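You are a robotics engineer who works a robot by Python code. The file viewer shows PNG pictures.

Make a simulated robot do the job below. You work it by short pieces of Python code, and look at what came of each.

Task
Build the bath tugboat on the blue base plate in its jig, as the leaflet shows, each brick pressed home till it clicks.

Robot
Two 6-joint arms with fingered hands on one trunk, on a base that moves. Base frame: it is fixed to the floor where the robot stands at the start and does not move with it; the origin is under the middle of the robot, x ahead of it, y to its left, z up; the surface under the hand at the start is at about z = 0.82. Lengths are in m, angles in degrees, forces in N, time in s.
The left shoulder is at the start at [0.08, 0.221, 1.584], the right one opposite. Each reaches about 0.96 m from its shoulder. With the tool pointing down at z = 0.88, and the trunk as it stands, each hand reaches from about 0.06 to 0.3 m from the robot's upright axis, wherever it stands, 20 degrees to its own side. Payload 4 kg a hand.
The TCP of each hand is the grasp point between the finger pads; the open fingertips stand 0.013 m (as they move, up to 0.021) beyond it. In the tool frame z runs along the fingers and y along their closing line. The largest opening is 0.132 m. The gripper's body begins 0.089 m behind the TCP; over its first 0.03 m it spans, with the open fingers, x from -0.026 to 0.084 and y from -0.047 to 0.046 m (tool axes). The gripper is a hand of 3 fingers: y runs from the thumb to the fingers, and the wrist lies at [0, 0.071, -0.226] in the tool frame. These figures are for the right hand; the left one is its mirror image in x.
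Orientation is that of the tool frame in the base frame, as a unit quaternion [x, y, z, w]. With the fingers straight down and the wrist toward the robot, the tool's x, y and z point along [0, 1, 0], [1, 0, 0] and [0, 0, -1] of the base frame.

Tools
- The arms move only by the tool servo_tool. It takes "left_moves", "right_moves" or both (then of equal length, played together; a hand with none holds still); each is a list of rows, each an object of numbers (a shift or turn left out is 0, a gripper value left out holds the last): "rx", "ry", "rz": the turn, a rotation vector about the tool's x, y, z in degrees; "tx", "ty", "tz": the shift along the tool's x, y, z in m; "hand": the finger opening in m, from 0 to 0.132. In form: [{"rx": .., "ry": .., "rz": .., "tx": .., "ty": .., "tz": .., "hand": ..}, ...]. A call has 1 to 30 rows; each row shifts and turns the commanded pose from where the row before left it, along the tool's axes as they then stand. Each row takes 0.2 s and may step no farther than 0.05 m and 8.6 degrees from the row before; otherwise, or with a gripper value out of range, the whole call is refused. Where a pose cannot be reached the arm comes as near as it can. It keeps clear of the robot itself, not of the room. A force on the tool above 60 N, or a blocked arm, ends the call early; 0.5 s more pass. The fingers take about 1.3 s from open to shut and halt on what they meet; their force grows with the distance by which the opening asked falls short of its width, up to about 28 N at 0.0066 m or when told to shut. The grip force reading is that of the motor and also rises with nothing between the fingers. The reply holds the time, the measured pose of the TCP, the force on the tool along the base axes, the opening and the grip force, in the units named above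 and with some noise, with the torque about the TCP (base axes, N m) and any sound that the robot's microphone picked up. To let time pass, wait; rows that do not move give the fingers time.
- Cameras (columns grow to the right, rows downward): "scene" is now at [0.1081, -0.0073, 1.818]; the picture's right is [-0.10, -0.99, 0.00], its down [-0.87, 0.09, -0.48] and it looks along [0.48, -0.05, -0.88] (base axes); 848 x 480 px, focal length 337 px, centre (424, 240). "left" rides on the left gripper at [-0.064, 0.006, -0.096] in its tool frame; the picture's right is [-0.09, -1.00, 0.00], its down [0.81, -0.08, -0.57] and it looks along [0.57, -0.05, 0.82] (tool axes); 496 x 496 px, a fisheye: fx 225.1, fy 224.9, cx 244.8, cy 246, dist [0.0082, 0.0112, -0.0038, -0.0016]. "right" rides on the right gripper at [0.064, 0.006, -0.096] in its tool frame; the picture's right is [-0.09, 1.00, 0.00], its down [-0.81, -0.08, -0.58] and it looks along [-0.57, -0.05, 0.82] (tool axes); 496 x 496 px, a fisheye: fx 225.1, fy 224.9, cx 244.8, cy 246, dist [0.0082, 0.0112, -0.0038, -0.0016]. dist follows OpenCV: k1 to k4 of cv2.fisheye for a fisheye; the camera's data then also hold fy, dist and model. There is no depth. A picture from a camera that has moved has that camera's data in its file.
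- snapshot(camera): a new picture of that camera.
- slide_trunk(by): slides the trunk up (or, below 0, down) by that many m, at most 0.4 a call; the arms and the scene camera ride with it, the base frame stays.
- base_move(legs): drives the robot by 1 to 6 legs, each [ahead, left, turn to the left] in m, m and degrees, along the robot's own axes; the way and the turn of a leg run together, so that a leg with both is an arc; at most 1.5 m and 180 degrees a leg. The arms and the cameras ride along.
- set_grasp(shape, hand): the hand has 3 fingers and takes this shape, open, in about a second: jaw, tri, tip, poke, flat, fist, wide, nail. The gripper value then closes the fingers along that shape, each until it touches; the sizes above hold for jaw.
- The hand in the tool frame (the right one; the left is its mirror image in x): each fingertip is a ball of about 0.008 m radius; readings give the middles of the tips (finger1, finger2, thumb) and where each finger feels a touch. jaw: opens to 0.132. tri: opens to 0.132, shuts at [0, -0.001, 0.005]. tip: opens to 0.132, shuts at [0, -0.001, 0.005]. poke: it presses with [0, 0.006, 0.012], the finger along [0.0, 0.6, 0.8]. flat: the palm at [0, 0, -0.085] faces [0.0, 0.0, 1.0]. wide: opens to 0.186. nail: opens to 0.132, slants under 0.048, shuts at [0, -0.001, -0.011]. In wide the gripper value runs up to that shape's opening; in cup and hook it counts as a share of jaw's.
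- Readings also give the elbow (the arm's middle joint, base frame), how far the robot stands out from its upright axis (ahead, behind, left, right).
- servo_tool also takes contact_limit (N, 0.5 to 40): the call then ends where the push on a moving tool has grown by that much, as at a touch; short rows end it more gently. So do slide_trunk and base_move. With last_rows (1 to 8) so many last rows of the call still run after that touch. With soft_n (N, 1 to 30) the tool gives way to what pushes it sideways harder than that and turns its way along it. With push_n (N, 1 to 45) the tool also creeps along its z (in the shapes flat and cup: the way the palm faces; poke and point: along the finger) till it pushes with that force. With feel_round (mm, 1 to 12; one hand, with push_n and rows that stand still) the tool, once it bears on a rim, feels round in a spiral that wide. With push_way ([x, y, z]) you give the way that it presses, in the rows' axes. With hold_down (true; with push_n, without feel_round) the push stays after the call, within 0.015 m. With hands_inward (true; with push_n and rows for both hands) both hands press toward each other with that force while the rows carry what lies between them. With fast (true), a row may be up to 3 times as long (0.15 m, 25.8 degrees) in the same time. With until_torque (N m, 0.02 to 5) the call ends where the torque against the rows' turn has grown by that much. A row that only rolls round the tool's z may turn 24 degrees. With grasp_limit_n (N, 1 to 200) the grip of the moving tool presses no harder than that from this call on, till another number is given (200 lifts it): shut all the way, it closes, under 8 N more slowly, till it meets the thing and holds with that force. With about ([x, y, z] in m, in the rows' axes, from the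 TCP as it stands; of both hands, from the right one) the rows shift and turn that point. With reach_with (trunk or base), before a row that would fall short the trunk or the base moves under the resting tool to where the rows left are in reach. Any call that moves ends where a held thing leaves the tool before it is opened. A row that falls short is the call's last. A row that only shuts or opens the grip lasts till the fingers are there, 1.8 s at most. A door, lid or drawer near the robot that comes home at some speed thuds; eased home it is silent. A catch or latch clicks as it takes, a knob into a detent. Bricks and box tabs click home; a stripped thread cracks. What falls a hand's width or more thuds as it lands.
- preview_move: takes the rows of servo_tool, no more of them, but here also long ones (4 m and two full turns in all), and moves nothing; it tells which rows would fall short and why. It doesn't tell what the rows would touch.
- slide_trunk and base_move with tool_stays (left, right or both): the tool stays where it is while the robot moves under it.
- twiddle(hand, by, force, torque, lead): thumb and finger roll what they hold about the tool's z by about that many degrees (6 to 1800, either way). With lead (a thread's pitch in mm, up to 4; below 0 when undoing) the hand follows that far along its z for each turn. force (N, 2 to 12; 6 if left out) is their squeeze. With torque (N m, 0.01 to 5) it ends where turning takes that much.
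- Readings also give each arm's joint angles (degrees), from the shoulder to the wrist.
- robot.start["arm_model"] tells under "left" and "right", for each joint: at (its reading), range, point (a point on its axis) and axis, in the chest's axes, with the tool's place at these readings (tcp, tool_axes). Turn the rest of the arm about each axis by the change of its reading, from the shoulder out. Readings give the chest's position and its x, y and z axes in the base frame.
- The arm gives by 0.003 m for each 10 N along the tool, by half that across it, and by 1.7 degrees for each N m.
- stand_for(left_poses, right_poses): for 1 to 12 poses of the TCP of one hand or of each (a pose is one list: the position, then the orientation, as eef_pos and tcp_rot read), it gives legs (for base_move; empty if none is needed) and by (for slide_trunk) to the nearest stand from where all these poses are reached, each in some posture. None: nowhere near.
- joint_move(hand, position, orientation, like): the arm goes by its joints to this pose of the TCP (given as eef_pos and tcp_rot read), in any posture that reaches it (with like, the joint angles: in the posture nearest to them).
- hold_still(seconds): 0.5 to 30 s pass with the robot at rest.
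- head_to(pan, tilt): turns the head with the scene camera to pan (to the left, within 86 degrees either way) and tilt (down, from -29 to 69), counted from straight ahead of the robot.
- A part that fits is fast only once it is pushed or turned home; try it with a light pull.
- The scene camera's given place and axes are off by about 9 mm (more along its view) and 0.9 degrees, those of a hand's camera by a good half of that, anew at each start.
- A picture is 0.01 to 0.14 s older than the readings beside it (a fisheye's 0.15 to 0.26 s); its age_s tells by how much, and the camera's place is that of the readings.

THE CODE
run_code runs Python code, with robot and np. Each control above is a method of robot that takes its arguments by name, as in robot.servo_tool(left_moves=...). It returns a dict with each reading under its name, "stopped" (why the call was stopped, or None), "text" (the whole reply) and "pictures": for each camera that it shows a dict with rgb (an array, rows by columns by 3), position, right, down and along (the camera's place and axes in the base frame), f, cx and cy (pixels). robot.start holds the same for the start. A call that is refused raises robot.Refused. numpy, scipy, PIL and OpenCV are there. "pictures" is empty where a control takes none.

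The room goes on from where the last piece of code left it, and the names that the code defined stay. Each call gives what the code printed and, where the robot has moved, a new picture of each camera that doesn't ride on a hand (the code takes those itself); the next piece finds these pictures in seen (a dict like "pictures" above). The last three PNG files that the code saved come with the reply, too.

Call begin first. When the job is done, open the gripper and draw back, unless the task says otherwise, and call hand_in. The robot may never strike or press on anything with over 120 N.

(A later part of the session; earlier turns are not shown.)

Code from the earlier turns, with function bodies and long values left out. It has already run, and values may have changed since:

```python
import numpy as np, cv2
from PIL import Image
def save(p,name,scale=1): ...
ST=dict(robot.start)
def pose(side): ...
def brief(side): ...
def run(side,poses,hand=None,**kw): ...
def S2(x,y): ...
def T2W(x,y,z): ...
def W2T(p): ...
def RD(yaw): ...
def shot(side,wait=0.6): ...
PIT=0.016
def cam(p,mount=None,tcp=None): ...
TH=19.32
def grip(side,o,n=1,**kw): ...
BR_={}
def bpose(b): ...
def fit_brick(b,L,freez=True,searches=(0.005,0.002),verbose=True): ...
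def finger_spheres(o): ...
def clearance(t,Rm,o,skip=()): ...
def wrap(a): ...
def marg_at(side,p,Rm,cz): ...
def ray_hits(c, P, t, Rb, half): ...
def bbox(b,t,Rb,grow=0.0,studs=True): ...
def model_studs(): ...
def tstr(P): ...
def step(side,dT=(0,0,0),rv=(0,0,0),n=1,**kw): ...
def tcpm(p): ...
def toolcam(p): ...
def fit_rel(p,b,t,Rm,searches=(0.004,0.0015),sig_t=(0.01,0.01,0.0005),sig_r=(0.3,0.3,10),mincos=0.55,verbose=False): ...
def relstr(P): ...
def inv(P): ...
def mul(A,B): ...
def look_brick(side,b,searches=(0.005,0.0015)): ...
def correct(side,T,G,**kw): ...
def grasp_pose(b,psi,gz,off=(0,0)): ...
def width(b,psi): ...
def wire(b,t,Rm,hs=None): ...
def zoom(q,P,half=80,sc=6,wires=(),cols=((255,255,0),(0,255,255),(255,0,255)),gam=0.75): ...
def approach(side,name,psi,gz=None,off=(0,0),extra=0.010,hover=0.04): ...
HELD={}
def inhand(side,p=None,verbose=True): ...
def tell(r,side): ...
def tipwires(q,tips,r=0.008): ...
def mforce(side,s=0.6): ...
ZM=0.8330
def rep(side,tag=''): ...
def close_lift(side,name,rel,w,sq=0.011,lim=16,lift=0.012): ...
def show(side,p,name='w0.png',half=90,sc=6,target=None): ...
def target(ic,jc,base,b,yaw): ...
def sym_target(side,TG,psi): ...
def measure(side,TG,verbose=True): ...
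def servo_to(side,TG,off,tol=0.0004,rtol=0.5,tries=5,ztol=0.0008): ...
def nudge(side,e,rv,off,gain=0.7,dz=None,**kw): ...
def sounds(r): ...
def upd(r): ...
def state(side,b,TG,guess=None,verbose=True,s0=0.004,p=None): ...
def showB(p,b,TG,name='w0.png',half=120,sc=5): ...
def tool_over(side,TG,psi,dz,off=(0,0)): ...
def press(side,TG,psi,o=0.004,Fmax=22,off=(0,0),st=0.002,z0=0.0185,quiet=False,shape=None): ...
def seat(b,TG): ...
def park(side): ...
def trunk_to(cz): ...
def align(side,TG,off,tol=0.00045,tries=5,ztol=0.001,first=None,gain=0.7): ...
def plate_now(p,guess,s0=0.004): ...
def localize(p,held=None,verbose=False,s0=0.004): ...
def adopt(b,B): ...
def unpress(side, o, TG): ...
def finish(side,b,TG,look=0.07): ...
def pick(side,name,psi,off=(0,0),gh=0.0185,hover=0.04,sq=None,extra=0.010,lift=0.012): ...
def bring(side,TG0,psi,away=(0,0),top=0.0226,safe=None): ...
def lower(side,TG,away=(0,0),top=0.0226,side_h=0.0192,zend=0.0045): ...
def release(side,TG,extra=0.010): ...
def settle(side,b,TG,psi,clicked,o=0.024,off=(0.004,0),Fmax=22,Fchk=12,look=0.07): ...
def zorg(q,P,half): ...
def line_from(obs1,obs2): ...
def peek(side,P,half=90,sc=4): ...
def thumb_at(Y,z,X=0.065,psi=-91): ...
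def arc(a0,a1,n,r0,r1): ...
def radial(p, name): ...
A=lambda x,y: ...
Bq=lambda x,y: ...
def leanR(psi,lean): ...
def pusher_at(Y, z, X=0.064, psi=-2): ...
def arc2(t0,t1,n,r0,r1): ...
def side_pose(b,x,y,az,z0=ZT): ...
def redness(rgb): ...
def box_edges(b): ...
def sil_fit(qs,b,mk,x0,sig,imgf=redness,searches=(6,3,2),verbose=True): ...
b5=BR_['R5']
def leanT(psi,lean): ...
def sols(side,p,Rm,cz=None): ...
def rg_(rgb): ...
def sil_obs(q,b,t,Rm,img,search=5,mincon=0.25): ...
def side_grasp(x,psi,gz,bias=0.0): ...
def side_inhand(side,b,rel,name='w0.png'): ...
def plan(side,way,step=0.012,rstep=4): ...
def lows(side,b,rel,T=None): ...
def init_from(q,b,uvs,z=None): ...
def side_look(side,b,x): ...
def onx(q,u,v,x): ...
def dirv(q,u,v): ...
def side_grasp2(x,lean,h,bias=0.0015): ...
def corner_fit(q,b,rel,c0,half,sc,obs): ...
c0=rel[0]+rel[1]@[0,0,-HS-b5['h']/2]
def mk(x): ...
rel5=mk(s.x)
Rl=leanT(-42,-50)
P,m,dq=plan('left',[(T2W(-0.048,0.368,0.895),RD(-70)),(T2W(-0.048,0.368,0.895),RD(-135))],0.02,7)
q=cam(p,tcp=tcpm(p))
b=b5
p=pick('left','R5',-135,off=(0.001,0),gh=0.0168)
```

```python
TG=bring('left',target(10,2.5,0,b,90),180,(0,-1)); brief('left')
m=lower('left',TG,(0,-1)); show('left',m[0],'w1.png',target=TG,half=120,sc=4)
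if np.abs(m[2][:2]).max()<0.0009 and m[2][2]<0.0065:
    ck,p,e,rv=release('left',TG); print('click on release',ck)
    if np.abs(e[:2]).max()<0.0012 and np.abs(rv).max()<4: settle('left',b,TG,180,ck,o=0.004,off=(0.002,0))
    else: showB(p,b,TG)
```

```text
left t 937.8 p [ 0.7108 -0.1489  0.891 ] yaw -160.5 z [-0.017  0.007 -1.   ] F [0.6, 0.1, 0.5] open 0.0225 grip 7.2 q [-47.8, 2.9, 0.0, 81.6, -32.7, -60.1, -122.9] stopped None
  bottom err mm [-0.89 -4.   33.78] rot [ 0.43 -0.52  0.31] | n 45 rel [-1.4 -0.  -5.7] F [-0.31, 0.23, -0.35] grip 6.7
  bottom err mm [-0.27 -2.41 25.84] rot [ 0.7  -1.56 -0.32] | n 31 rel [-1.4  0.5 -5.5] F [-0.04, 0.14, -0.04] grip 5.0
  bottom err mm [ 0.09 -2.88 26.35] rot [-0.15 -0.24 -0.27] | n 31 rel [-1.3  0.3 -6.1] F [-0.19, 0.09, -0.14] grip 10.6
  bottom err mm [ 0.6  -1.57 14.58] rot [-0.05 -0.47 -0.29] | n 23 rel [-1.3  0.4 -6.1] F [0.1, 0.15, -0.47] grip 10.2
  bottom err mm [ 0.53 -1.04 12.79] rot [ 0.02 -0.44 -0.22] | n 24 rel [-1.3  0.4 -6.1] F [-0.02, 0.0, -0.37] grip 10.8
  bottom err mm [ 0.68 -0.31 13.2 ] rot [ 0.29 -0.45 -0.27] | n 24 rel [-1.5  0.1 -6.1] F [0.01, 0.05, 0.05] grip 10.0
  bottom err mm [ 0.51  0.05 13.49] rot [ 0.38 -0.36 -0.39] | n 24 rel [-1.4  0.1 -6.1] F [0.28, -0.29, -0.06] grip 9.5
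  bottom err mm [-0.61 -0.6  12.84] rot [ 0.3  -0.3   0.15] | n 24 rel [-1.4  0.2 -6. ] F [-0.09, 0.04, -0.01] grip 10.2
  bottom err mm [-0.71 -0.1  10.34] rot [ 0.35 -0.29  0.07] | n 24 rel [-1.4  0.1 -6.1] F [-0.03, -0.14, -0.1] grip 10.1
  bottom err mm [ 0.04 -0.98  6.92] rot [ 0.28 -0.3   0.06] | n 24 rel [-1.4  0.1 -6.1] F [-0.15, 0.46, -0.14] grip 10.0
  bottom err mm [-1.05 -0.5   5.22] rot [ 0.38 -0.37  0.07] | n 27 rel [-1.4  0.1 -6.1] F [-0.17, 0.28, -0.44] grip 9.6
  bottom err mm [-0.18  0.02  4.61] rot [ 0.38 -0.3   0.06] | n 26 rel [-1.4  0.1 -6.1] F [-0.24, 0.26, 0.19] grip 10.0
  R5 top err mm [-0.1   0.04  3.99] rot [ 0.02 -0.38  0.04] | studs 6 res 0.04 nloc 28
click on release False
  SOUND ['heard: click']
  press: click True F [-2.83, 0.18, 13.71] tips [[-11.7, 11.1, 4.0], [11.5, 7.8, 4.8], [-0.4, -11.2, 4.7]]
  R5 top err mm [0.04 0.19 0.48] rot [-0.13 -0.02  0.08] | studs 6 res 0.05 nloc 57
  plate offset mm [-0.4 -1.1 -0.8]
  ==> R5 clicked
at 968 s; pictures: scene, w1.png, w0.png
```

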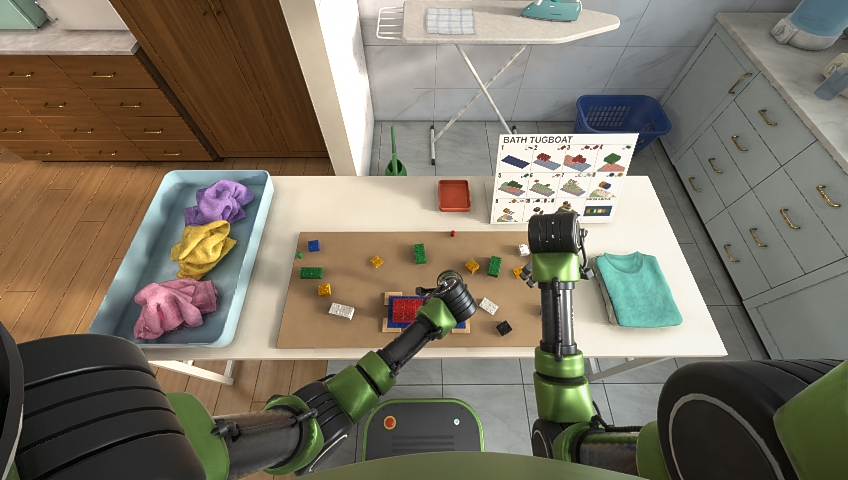

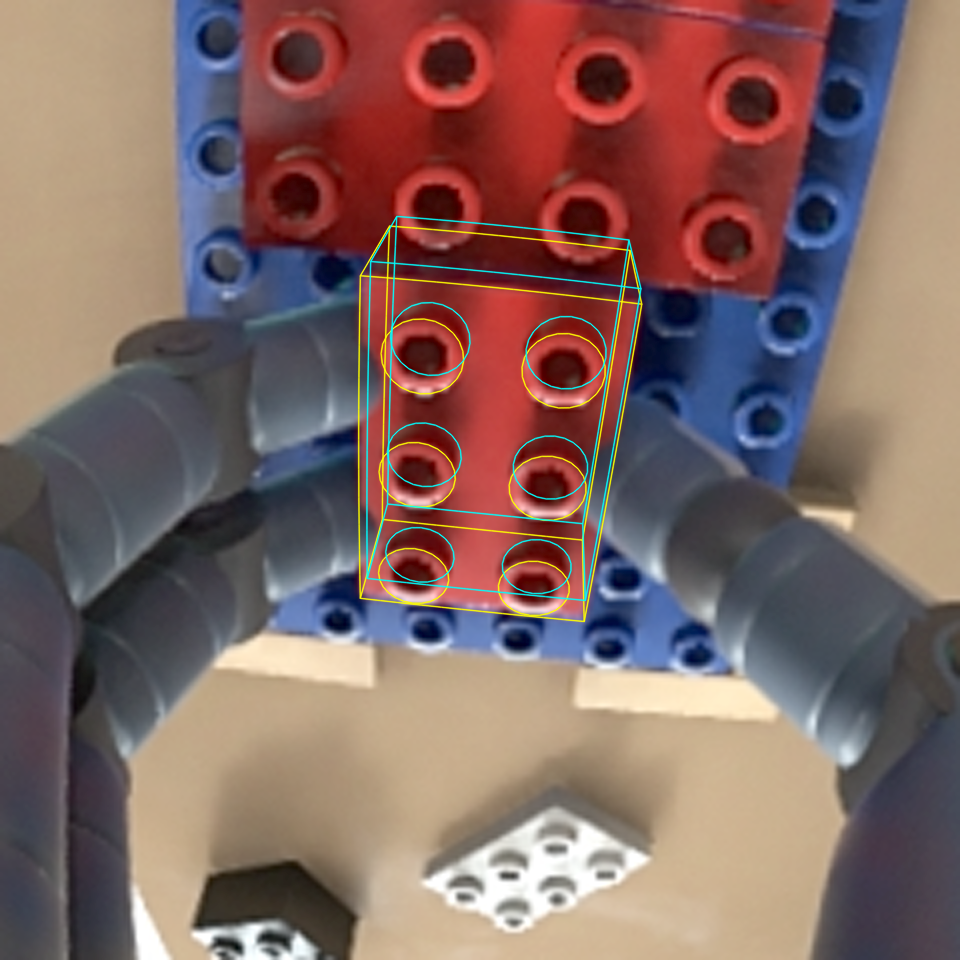

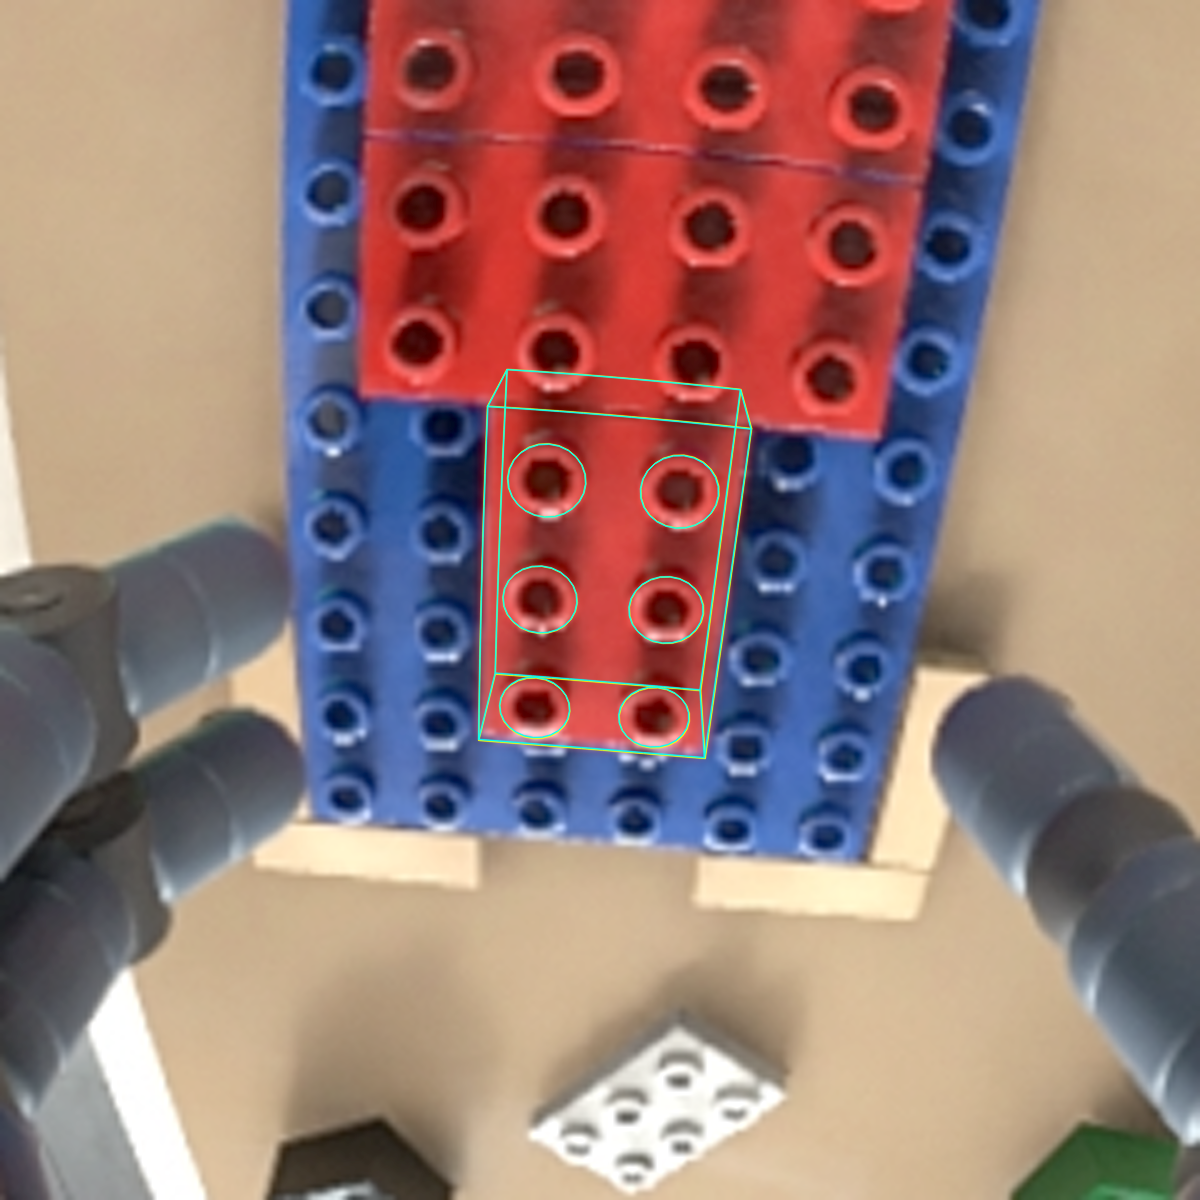

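```python
def opt(side,P,psi,zs,czs=(1.50,1.53,1.56,1.583)):
    out=[]
    for cz in czs:
        ms=[marg_at(side,T2W(P[0],P[1],z),RD(psi),cz) for z in zs]
        m=min(x[0] for x in ms); out.append('%4d'%m)
        if ms[0][1] is not None: q7=ms[0][1][6]*(1 if side=='left' else -1)
    br=[marg_at(side,T2W(P[0],P[1],zs[0]),RD(psi),cz)[1] for cz in czs]; br=[x for x in br if x is not None]
    return ' '.join(out)+('  br%s'%('+' if br[0][6]*(1 if side=='left' else -1)>0 else '-') if br else '')
for n,bb in BR_.items():
    if bb['on']=='model': continue
    for side in ('left','right'):
        if (side=='left' and bb['y']<-0.15) or (side=='right' and bb['y']>0.17): continue
        for k in range(4):
            psi=wrap(bb['yaw']+90*k); s=opt(side,(bb['x'],bb['y']),psi,(0.848,0.895))
            if max(int(v) for v in s.split()[:4])>2: print(n,side,'psi %4d'%psi,'ends  ' if k%2==0 else 'across',s)
print()
for nm,ic,jc,z in (('A',2.5,1.5,.875),('B',2.5,3.5,.875),('C',5.5,2.5,.875),('E',10.5,2.5,.875),('W1',4.5,2.5,.895),('Y',3.5,2.5,.915),('K',3.5,2.5,.953)):
    for side in('left','right'):
        for psi in(180,90,-90):
            s=opt(side,((jc-2.5)*PIT,(6.5-ic)*PIT),psi,(z,z+0.035)); print(nm,side,psi,s)
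```

```text
B left psi  -77 ends     22  -99  -99  -99  br-
B left psi  102 ends     16  -99  -99  -99  br+
G1 left psi  -89 ends     27   31   36   39  br-
G1 left psi   90 ends     10   14   19   23  br+
G1 left psi -179 across   14   15   17   19  br+
Y1 left psi  -75 ends     13   17   21   25  br-
Y1 left psi  104 ends     17   21   25   28  br+
W1 left psi -103 ends     24   28   31   34  br-
W1 left psi   76 ends      3    7   11   14  br+
W1 left psi  166 across   17   19   21   23  br+
P1 left psi -136 ends     43   47   51   42  br-
P1 left psi   43 ends      3    9  -99  -99  br+
P1 left psi  133 across   42   45   49   46  br+
P1 right psi -136 ends      2    3  -99  -99  br-
G2 left psi -171 ends     31   34   35   17  br-
G2 left psi   98 across   42   33  -99  -99  br+
G2 right psi -171 ends     16   18   21  -99  br+
G2 right psi  -81 across   34  -99  -99  -99  br-
Y2 left psi  133 across    6    8  -99  -99  br+
Y2 right psi -136 ends     37   40   43   46  br-
Y2 right psi  -46 across    2    7   13  -99  br-
Y2 right psi  133 across   39   43   48   48  br+
G3 right psi  164 ends     15   17   19   20  br+
G3 right psi -105 across   28   32   36   40  br-
G3 right psi   74 across   10   14   19   19  br+
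P2 right psi  -72 ends      4    9   14   18  br-
P2 right psi  107 ends     33   37   41   45  br+
P2 right psi -162 across   27   29   32   34  br-
S right psi  -79 ends     16  -99  -99  -99  br-
S right psi  100 ends     35   37   16  -99  br+
S right psi -169 across   20   22   25   27  br-
G4 right psi  173 ends      5    6    8    9  br-
G4 right psi  -96 across   19  -99  -99  -99  br-
G4 right psi   83 across   29   33  -99  -99  br+
W2 right psi -126 ends     40   45   49   52  br-
W2 right psi   53 ends     -8   -4    0    4  br+
W2 right psi  143 across   40   45   50   55  br+
K right psi  -59 ends     -4    0    3    7  br-
K right psi  120 ends     32   36   40   43  br+
K right psi -149 across   30   35   41   44  br-
G5 right psi -116 ends     15   19   23   26  br-
G5 right psi   63 ends     11   15   19   22  br+
Lg left psi   90 across   17  -99  -99  -99  br+
Lg left psi -180 ends     19   21   24   26  br+
Lg left psi  -90 across   35   36  -99  -99  br-
Lr right psi -180 ends     11   13  -99  -99  br+

A left 180   27   29   31   33  br-
A left 90   28   31   35   38  br+
A left -90   -2    1    5    9  br-
A right 180   43   46   49   51  br+
A right 90   -7   -2    2    6  br+
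A right -90   39   43   47   51  br-
B left 180   23   26   28   30  br-
B left 90   27   31   35   38  br+
B left -90    0    3    7   11  br-
B right 180   40   43   46   48  br+
B right 90   -4    0    5    9  br+
B right -90   38   42   46   50  br-
C left 180   32   34   37   39  br-
C left 90   32   36   40   43  br+
C left -90   -3    0    4    8  br-
C right 180   37   39   42   44  br+
C right 90   -5   -1    3    7  br+
C right -90   35   39   43   46  br-
E left 180   41   44   47   49  br-
E left 90   38   43   47   50  br+
E left -90   -4    0    4    8  br-
E right 180   26   28   30   32  br+
E right 90   -2    1    6    9  br+
E right -90   27   31   35   38  br-
W1 left 180   28   31   33   35  br-
W1 left 90   28   32   36   39  br+
W1 left -90   -5   -1    2    5  br-
W1 right 180   37   39   42   44  br+
W1 right 90   -8   -4    0    3  br+
W1 right -90   33   37   41   45  br-
Y left 180   25   27   29   31  br-
Y left 90   23   27   31   34  br+
Y left -90   -7   -3    0    3  br-
Y right 180   37   39   42   44  br+
Y right 90  -11   -7   -2    0  br+
Y right -90   32   36   40   43  br-
K left 180   22   24   26   28  br-
K left 90   18   22   26   29  br+
K left -90  -12   -8   -4   -1  br-
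K right 180   33   36   39   41  br+
K right 90  -16  -12   -8   -5  br+
K right -90   27   31   35   38  br-
at 968 s; pictures: none, as the robot has not moved
```

```python
def travel(side,P,psi,hand=None,z=None,via=()):
    """free move at a safe height, turning within the wrist's present branch"""
    t,Rm=pose(side); hi=max([ZM+0.0226]+[x['z'] for x in BR_.values() if x['on']=='model'])+0.040 if z is None else z
    w=W2T(t); p0=np.degrees(np.arctan2(Rm[1,1],Rm[0,1]))-TH; way=[]
    if t[2]<hi-0.002: way.append((T2W(w[0],w[1],hi),RD(p0)))
    for v in via: way.append((T2W(v[0],v[1],hi),RD(v[2])))
    way.append((T2W(P[0],P[1],hi),RD(psi)))
    Pp,m,dq=plan(side,way,0.035,7.5)
    if m<-0.5 or dq>25: raise RuntimeError('bad path')
    run(side,Pp,hand)
def put(side,b,TG0,psi,away,o,off,top=0.0226,side_h=0.0192,zend=0.0045,Fmax=22):
    global TG
    TG=bring(side,TG0,psi,away,top)
    m=lower(side,TG,away,top,side_h,zend); show(side,m[0],'w1.png',target=TG,half=120,sc=4)
    if not(np.abs(m[2][:2]).max()<0.0009 and m[2][2]<0.0065): print('NOT RELEASED'); return False
    ck,p,e,rv=release(side,TG); print('click on release',ck)
    if np.abs(e[:2]).max()<0.0012 and np.abs(rv).max()<4: return settle(side,b,TG,psi,ck,o=o,off=off,Fmax=Fmax)
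    showB(p,b,TG); print('NOT PRESSED'); return False
b=BR_['G1']; travel('left',(b['x'],b['y']),-90,0.074)
p=pick('left','G1',-90,off=(0.001,0),gh=0.0168); show('left',p)
```

```text
rows 14 min margin 35 max dq 5 q4 min 69 end [  7.  14.   0.  69. -40. -80. -91.]
clearance (np.float64(0.01660029755346317), 'Y1')
  studs 8 res 0.09 in tool mm [-0.76  1.54 34.21] yaw 0.28 tilt(x,y) [-0.12 -0.23]
  studs 8 res 0.16 in tool mm [-2.22  1.06 14.5 ] yaw 0.39 tilt(x,y) [0.19 0.29]
  studs 8 res 0.14 in tool mm [ 0.29 -1.06 -5.44] yaw -0.19 tilt(x,y) [ 0.07 -0.23]
  studs 8 res 0.13 in tool mm [-0.62  0.15 -5.23] yaw 0.09 tilt(x,y) [ 0.2  -0.21]
grasp error mm [0.36 0.17 0.57] zseen 0.8565
held z 0.8618 F [ 0.22 -0.03 -0.21] open 0.0582 grip 16.1 tips [[-12.1, 38.7, 4.5], [12.7, 37.9, 5.3], [0.5, -36.9, 4.6]] touch [[-0.0124, 0.0337, 0.0052], [0.0115, 0.0329, 0.0059], [-0.0003, -0.0312, 0.0041]]
  studs 8 res 0.13 in tool mm [-0.53  0.63 -6.5 ] yaw -0.28 tilt(x,y) [0.3  0.28]
at 984 s; pictures: scene, w0.png
```

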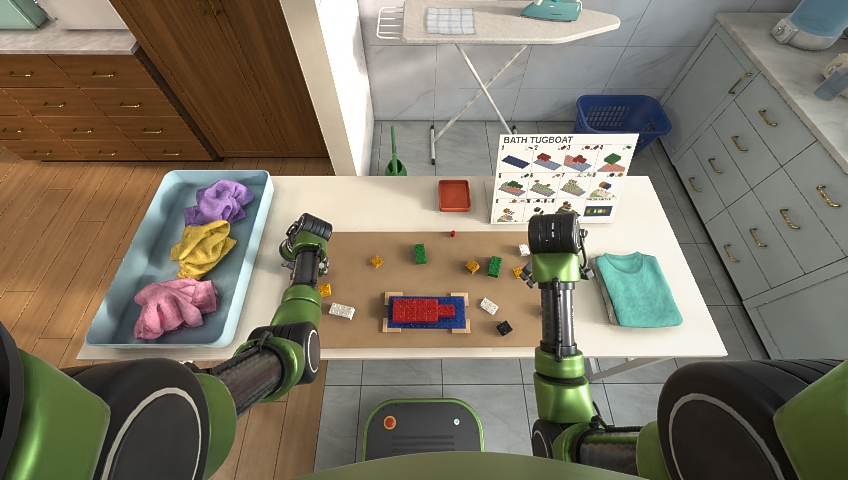

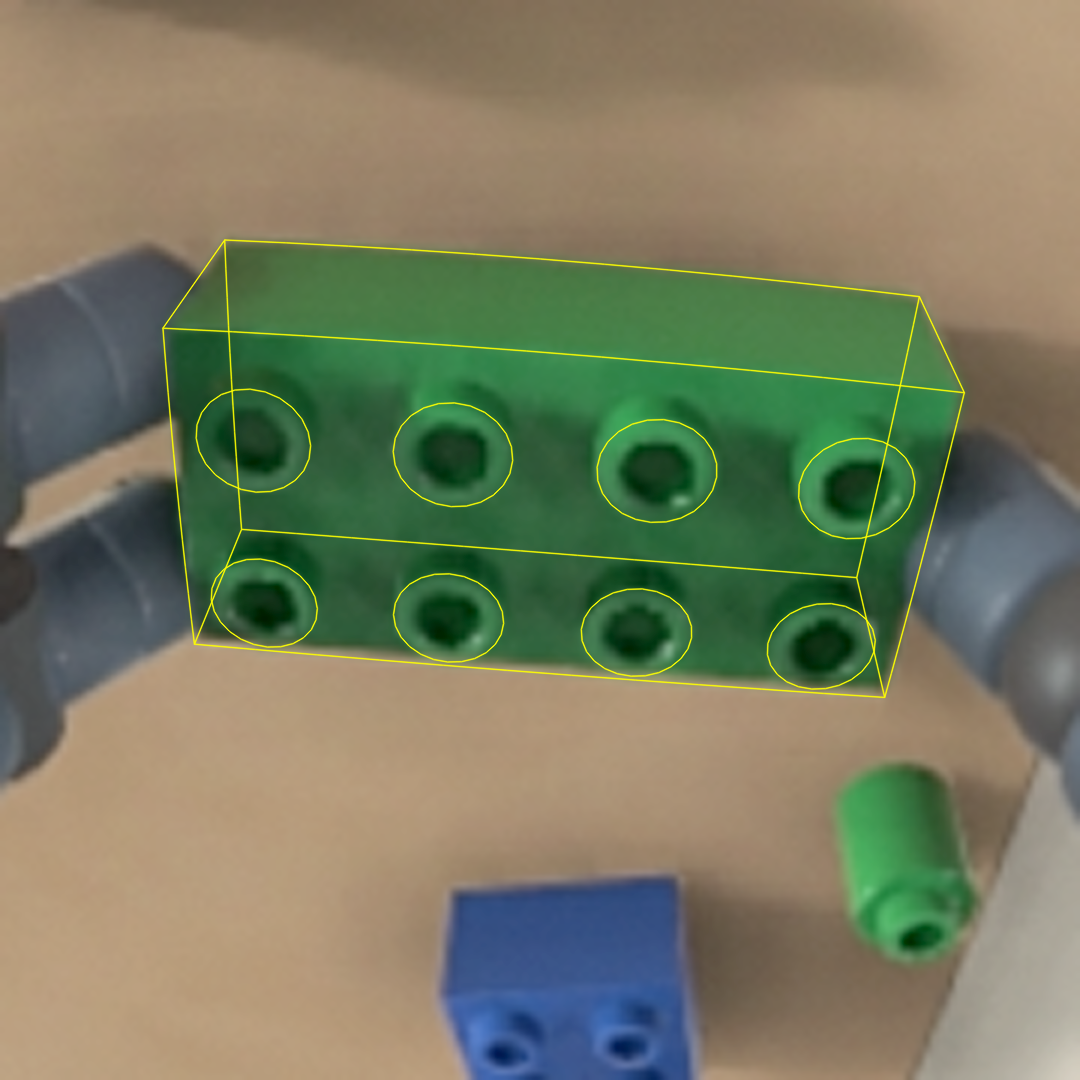

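```python
put('left',b,target(2.5,1.5,0.0192,b,90),-90,(0,0),0.024,(0,0.004),top=0.006)
```

```text
bottom err mm [ 1.95  0.12 16.51] rot [ 0.03 -0.11 -0.17] | n 21 rel [-0.4  0.7 -6.5] F [0.08, 0.12, 0.18] grip 16.2
  bottom err mm [ 0.12 -0.22 12.05] rot [-0.01 -0.21 -0.21] | n 17 rel [-0.4  0.7 -6.6] F [-0.08, -0.05, 0.09] grip 16.2
  bottom err mm [-0.07  0.21  7.14] rot [0.06 0.15 0.01] | n 16 rel [-0.4  0.7 -6.4] F [0.51, 0.06, -0.14] grip 16.3
  bottom err mm [-0.12 -0.25  5.61] rot [-0.04  0.16 -0.05] | n 16 rel [-0.4  0.7 -6.4] F [-0.52, -0.09, -0.28] grip 16.4
  bottom err mm [-0.25  0.39  3.97] rot [-0.07  0.27  0.02] | n 21 rel [-0.3  0.7 -6.3] F [-0.24, -0.13, -0.14] grip 16.1
  G1 top err mm [-0.17  0.22  3.55] rot [ 0.23 -1.53  0.15] | studs 8 res 0.12 nloc 20
click on release False
  press: click False F [-3.68, 2.82, 23.69] tips [[-11.9, 19.8, 4.9], [12.1, 19.8, 5.3], [-0.4, -21.0, 4.1]]
  G1 top err mm [0.09 1.35 1.97] rot [-3.32 -0.    0.02] | studs 8 res 0.08 nloc 32
  plate offset mm [-0.6 -1.1  0.2]
  ==> G1 NO CLICK
at 1012 s; pictures: scene, w1.png, w0.png
```

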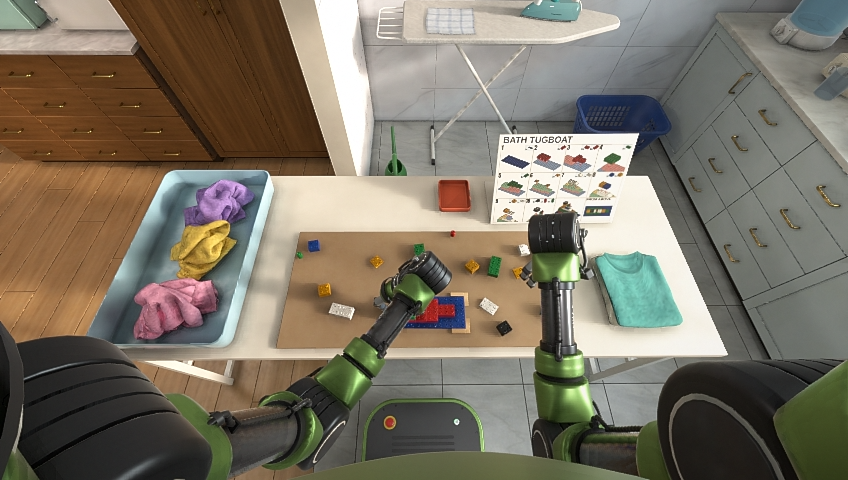

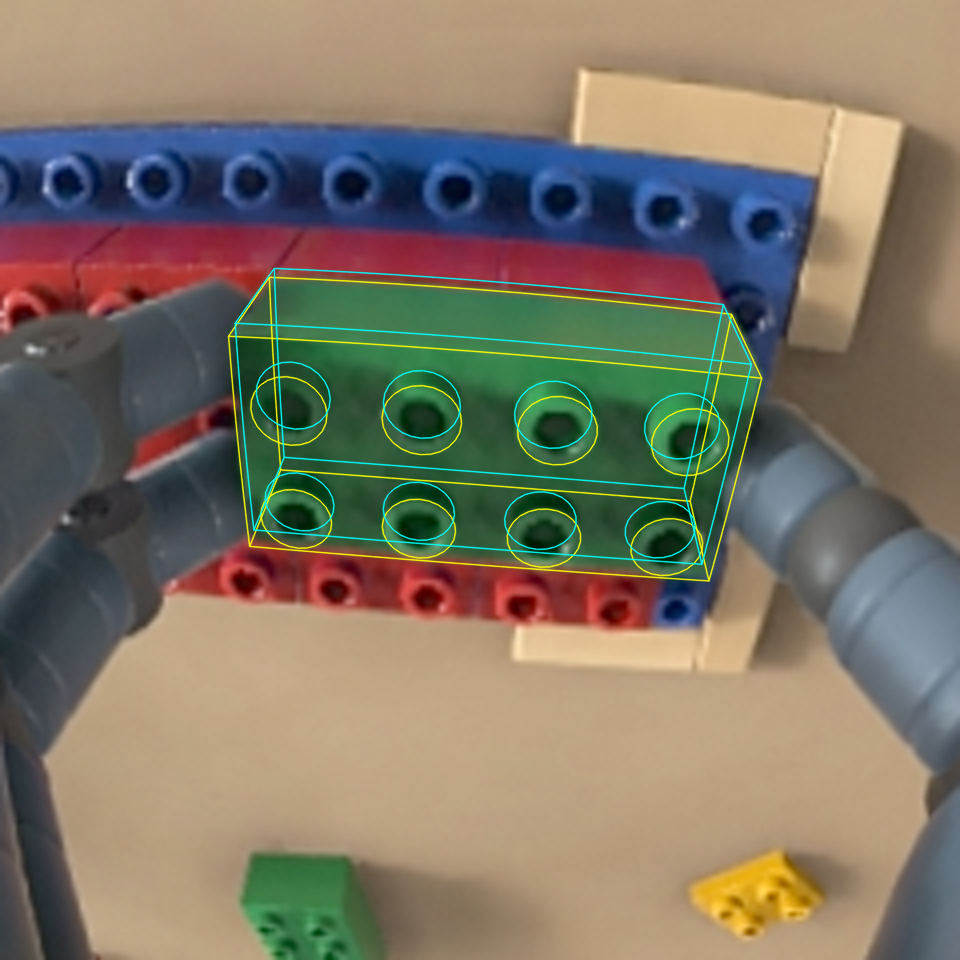

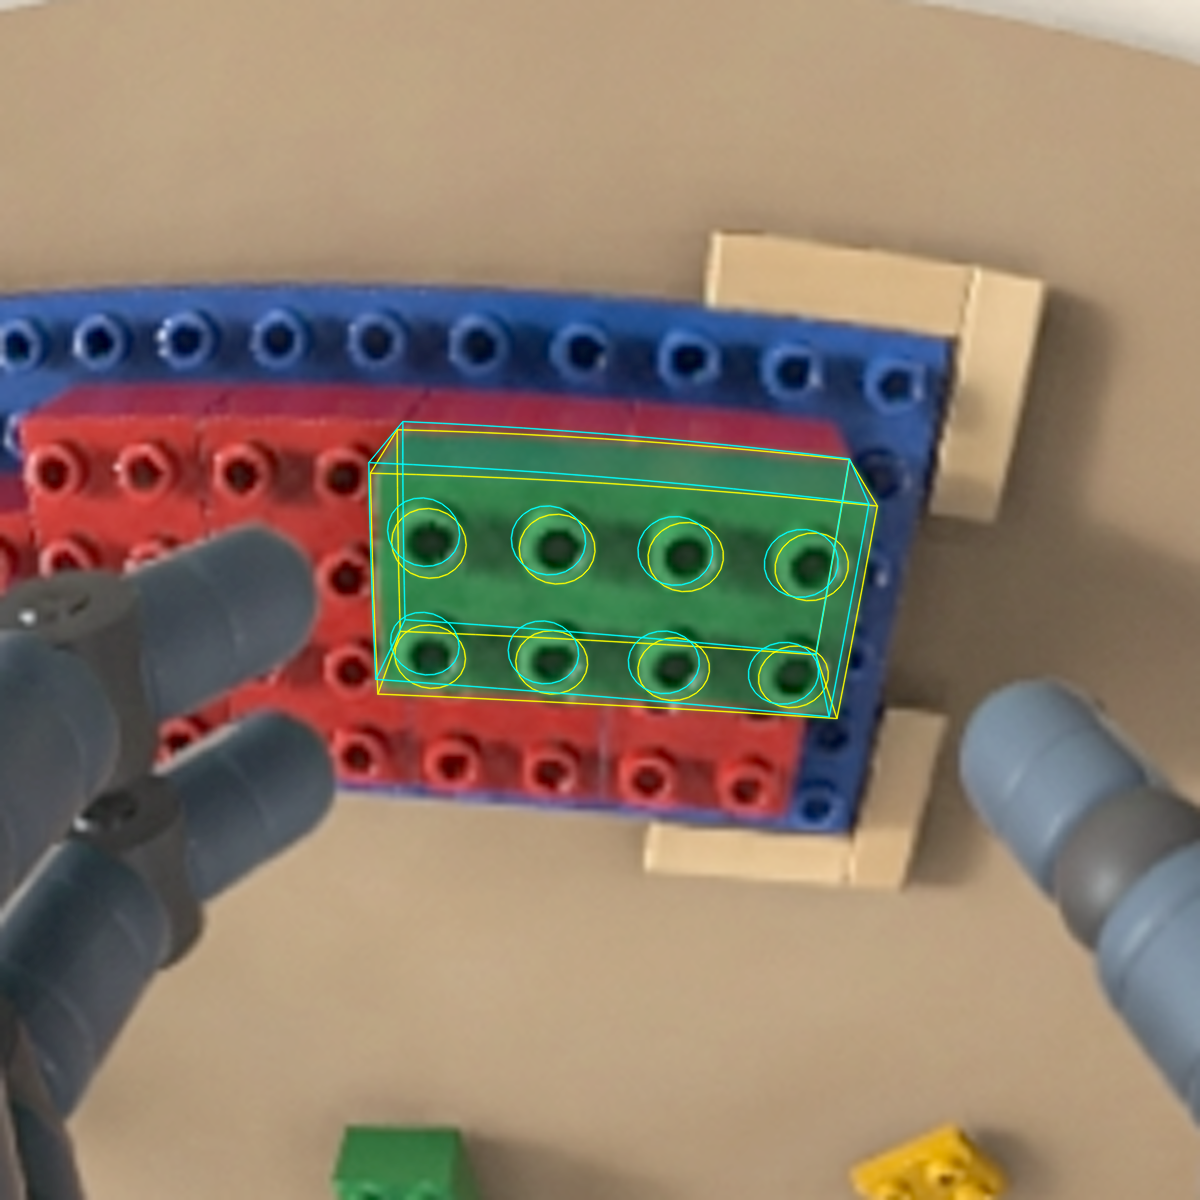

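```python
ck=press('left',TG,-90,o=0.004,off=(0,-0.012),Fmax=22,z0=0.0205); print(ck)
unpress('left',0.004,TG); e,rv=finish('left',b,TG)
if ck: seat(b,TG)
```

```text
z over studs 17.9 F [-0.1   0.01  0.17] tips z [4.8 4.8 3.7]
  z over studs 15.8 F [-0.14 -0.25  2.1 ] tips z [4.8 4.8 3.7]
  z over studs 16.3 F [-0.56 -1.67  8.44] tips z [4.5 5.  3.7]
  z over studs 15.6 F [-1.89 -2.29 12.05] tips z [4.5 5.  3.7]
  z over studs 14.0 F [-1.65 -0.53 11.67] tips z [4.8 5.1 3.7]
  z over studs 15.0 F [-2.53 -2.42 14.67] tips z [4.8 5.1 3.7]
  z over studs 15.0 F [-2.21 -2.21 18.42] tips z [4.6 4.7 3.7]
  z over studs 11.5 F [-3.01 -3.6  23.14] tips z [4.2 4.7 3.7]
False
  G1 top err mm [ 0.08 -0.24  0.61] rot [ 1.31 -0.32  0.25] | studs 8 res 0.14 nloc 35
  plate offset mm [-0.8 -0.9 -0.2]
at 1028 s; pictures: scene, w0.png
```

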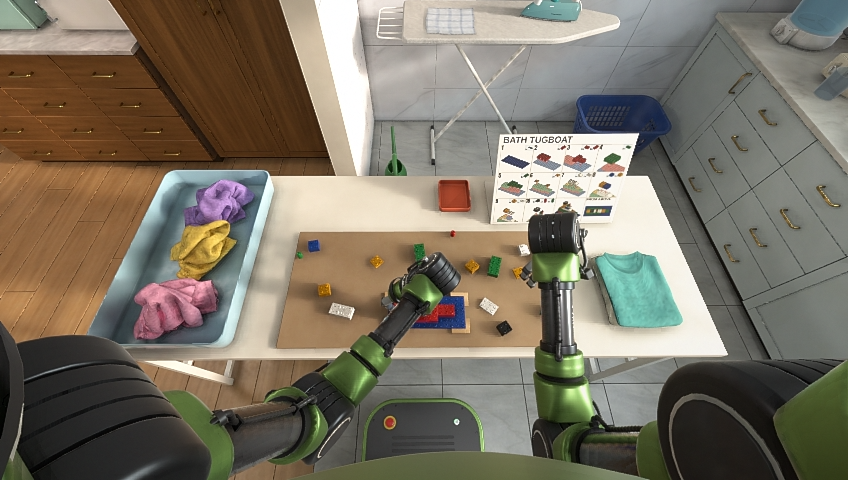

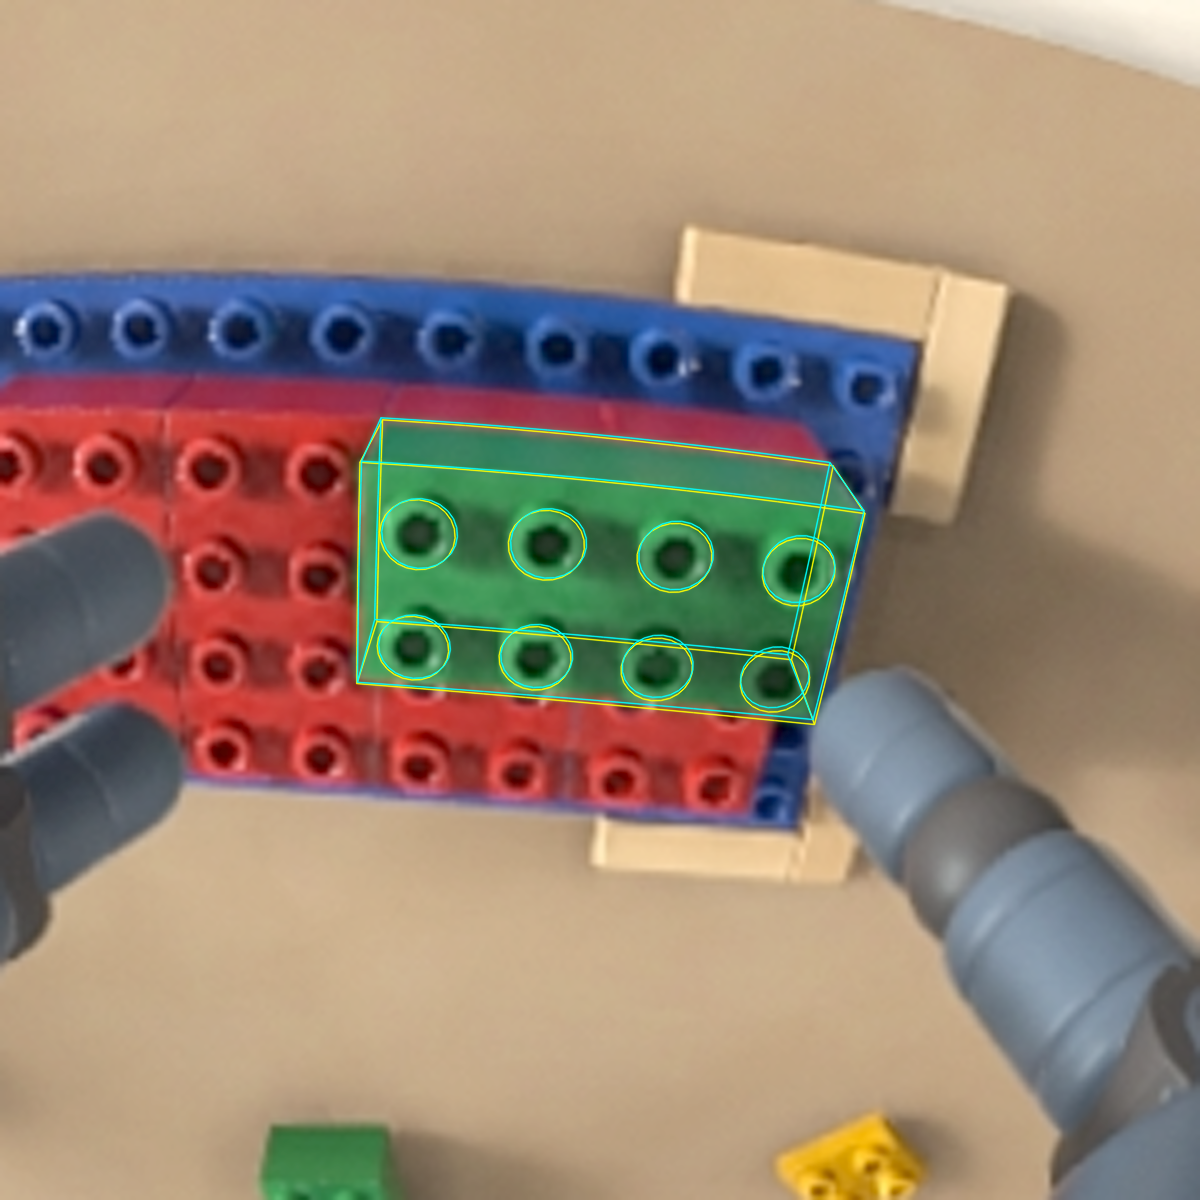

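```python
ck=press('left',TG,-90,o=0.004,off=(0,0.003),Fmax=25,z0=0.0185); print(ck)
unpress('left',0.004,TG); e,rv=finish('left',b,TG)
if ck: seat(b,TG)
```

```text
z over studs 15.4 F [0.1  0.36 0.3 ] tips z [5.4 4.7 5.3]
  z over studs 14.4 F [-0.01 -0.59  0.78] tips z [5.8 4.7 5.3]
  z over studs 13.2 F [-0.16 -0.46  4.97] tips z [5.8 5.2 5.3]
  z over studs 12.8 F [-1.87 -0.39 11.15] tips z [4.4 4.9 5.3]
  z over studs 13.5 F [-2.15 -0.2  15.1 ] tips z [5.2 4.9 5.3]
  z over studs 13.3 F [-2.57 -0.84 21.07] tips z [4.4 4.9 5.3]
  z over studs 13.2 F [-3.03 -0.27 24.14] tips z [4.4 4.9 5.3]
  SOUND ['heard: click']
  z over studs 13.4 F [-3.38 -0.75 28.68] tips z [5.  5.3 5.3]
True
  G1 top err mm [0.13 0.04 0.11] rot [-0.11 -0.09 -0.08] | studs 8 res 0.06 nloc 31
  plate offset mm [-0.1 -0.2  0.3]
at 1046 s; pictures: scene, w0.png
```

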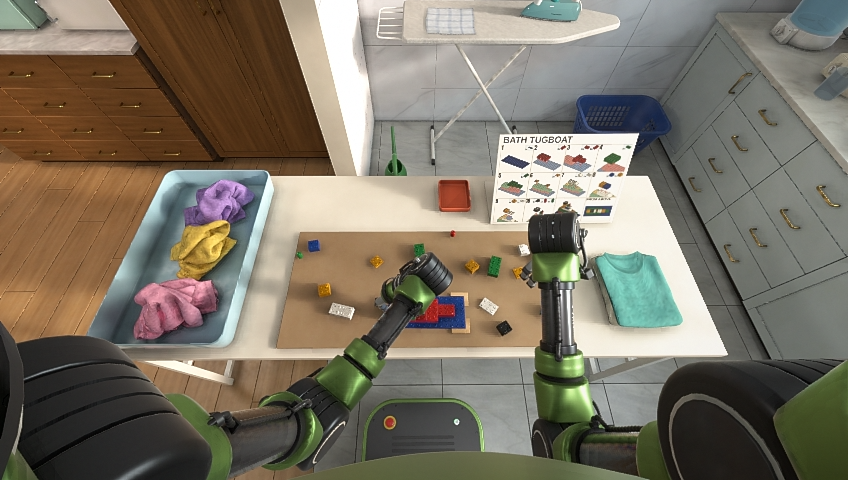

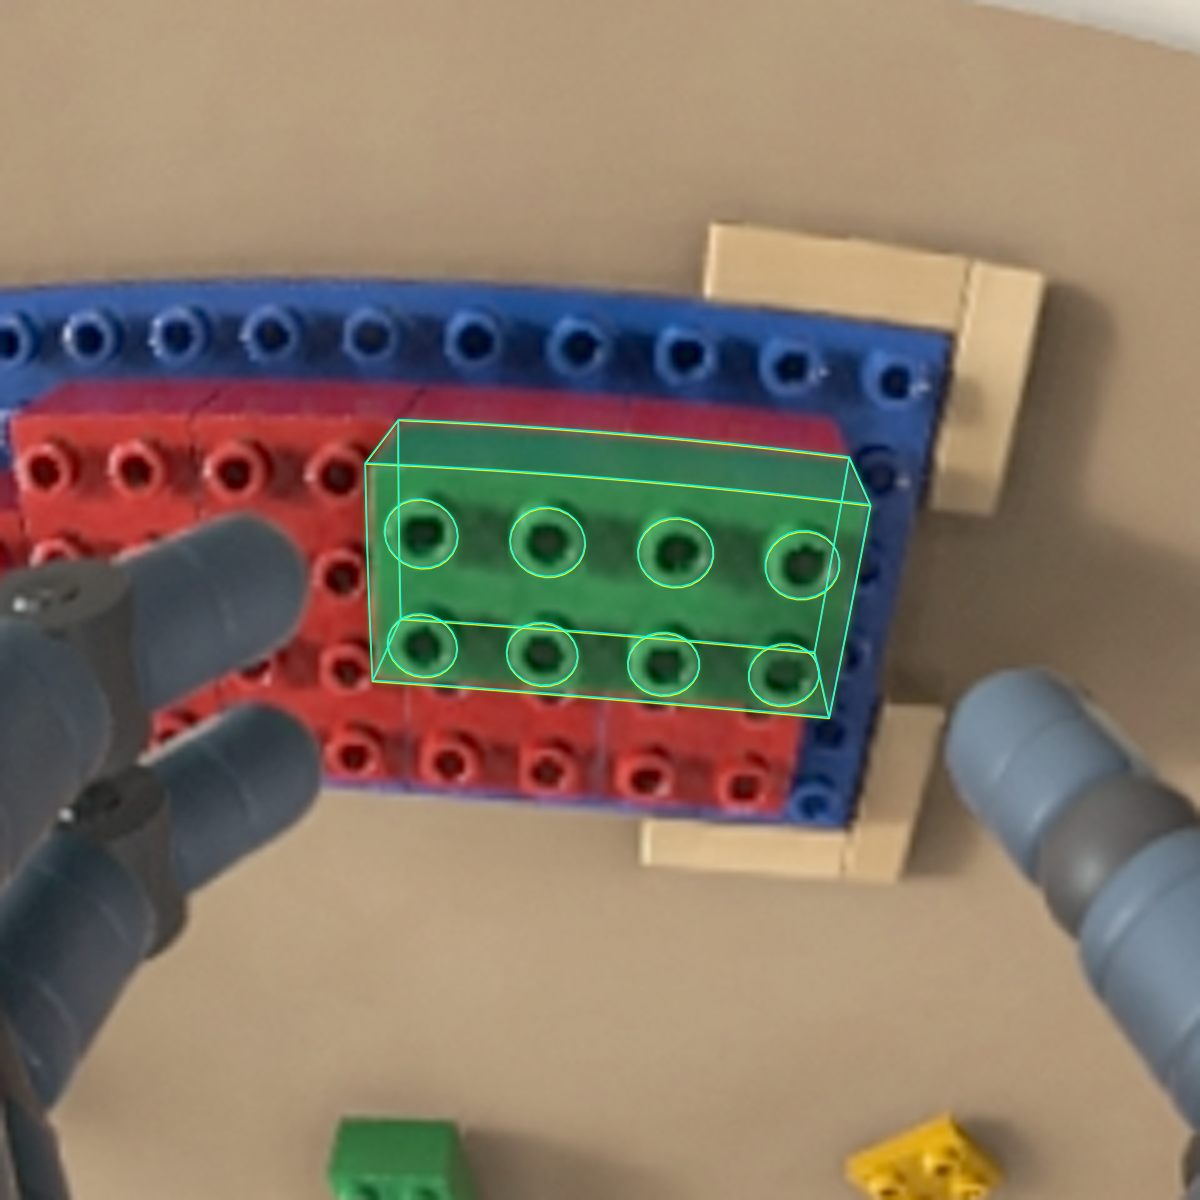

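```python
b=BR_['G2']; travel('left',(b['x'],b['y']),-172,0.074)
p=pick('left','G2',-172,off=(0.0015,0),gh=0.0168); show('left',p,'w2.png')
rel=HELD['left'][1]
if rel[0][2]<-0.003 and ST['left_grip_force']>5:
    put('left',b,target(2.5,3.5,0.0192,b,90),-90,(1,0),0.004,(0,0.002),Fmax=30)
```

```text
rows 12 min margin 4 max dq 9 q4 min 61 end [ -25.   22.    0.   61.  -26.  -50. -137.]
clearance (np.float64(0.08629399234694818), 'R3')
  studs 8 res 0.09 in tool mm [-0.53  1.6  34.17] yaw -0.48 tilt(x,y) [-0.15  0.06]
  studs 8 res 0.08 in tool mm [-1.44 -1.05 12.29] yaw -0.16 tilt(x,y) [ 0.32 -0.2 ]
  studs 8 res 0.08 in tool mm [-2.11  0.22 -4.59] yaw 0.05 tilt(x,y) [-0.32 -0.14]
  studs 8 res 0.08 in tool mm [-1.69  0.7  -6.7 ] yaw 0.05 tilt(x,y) [ 0.23 -0.05]
  studs 8 res 0.09 in tool mm [-0.92 -0.12 -5.63] yaw 0.06 tilt(x,y) [ 0.23 -0.08]
grasp error mm [ 0.55 -0.11  0.18] zseen 0.8551
held z 0.8636 F [ 0.    0.06 -0.24] open 0.0583 grip 15.9 tips [[-12.1, 36.9, 5.6], [12.0, 36.6, 4.8], [0.1, -37.9, 3.8]] touch [[-0.0117, 0.032, 0.0052], [0.0125, 0.032, 0.0044], [0.0003, -0.0319, 0.0035]]
  studs 8 res 0.09 in tool mm [-0.87 -0.05 -6.41] yaw 0.02 tilt(x,y) [-0.1  0.9]
  bottom err mm [ 4.62  0.11 34.22] rot [0.52 0.02 0.15] | n 50 rel [-0.9 -0.  -6.1] F [0.21, -0.33, 0.03] grip 16.1
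  bottom err mm [ 2.47  0.09 26.4 ] rot [ 0.49 -0.    0.13] | n 47 rel [-0.8 -0.  -6. ] F [0.08, -0.23, -0.4] grip 16.0
  bottom err mm [ 1.52  0.55 14.67] rot [0.48 0.03 0.14] | n 39 rel [-0.9 -0.  -6.1] F [-0.32, 0.39, -0.19] grip 16.1
  bottom err mm [ 0.51 -0.95 13.03] rot [ 0.46 -0.03  0.14] | n 38 rel [-0.8 -0.  -6.1] F [-0.06, 0.14, 0.07] grip 16.3
  bottom err mm [ 0.42 -0.36 13.46] rot [ 0.49 -0.04  0.12] | n 38 rel [-0.8 -0.  -6.1] F [0.12, -0.25, 0.06] grip 16.1
  bottom err mm [ 1.11  0.7  10.32] rot [ 0.49 -0.01  0.18] | n 36 rel [-0.8 -0.  -6.1] F [-0.21, -0.01, 0.06] grip 16.0
  bottom err mm [0.87 1.49 6.65] rot [-1.   -0.11  0.23] | n 36 rel [-0.9 -2.  -6.3] F [-0.25, -0.04, -0.21] grip 15.6
  bottom err mm [1.13 0.28 5.01] rot [-0.61 -0.61  0.15] | n 36 rel [-0.9 -2.  -6.3] F [0.16, -0.13, -0.07] grip 15.8
  bottom err mm [ 0.01 -0.04  4.4 ] rot [-0.09 -0.35  0.21] | n 36 rel [-0.9 -2.  -6.3] F [0.28, 0.38, 0.15] grip 16.1
  G2 top err mm [-0.01  0.17  3.43] rot [-0.01 -1.02  0.01] | studs 8 res 0.13 nloc 34
click on release False
  SOUND ['heard: click']
  press: click True F [-3.67, 2.08, 30.31] tips [[-12.0, 8.6, 5.6], [11.8, 8.6, 4.7], [-0.1, -10.2, 3.5]]
  G2 top err mm [ 0.02 -0.01  0.07] rot [-0.04 -0.11  0.18] | studs 8 res 0.08 nloc 47
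  plate offset mm [ 0.2 -0.5 -0.7]
  ==> G2 clicked
at 1099 s; pictures: scene, w2.png, w1.png, w0.png
```

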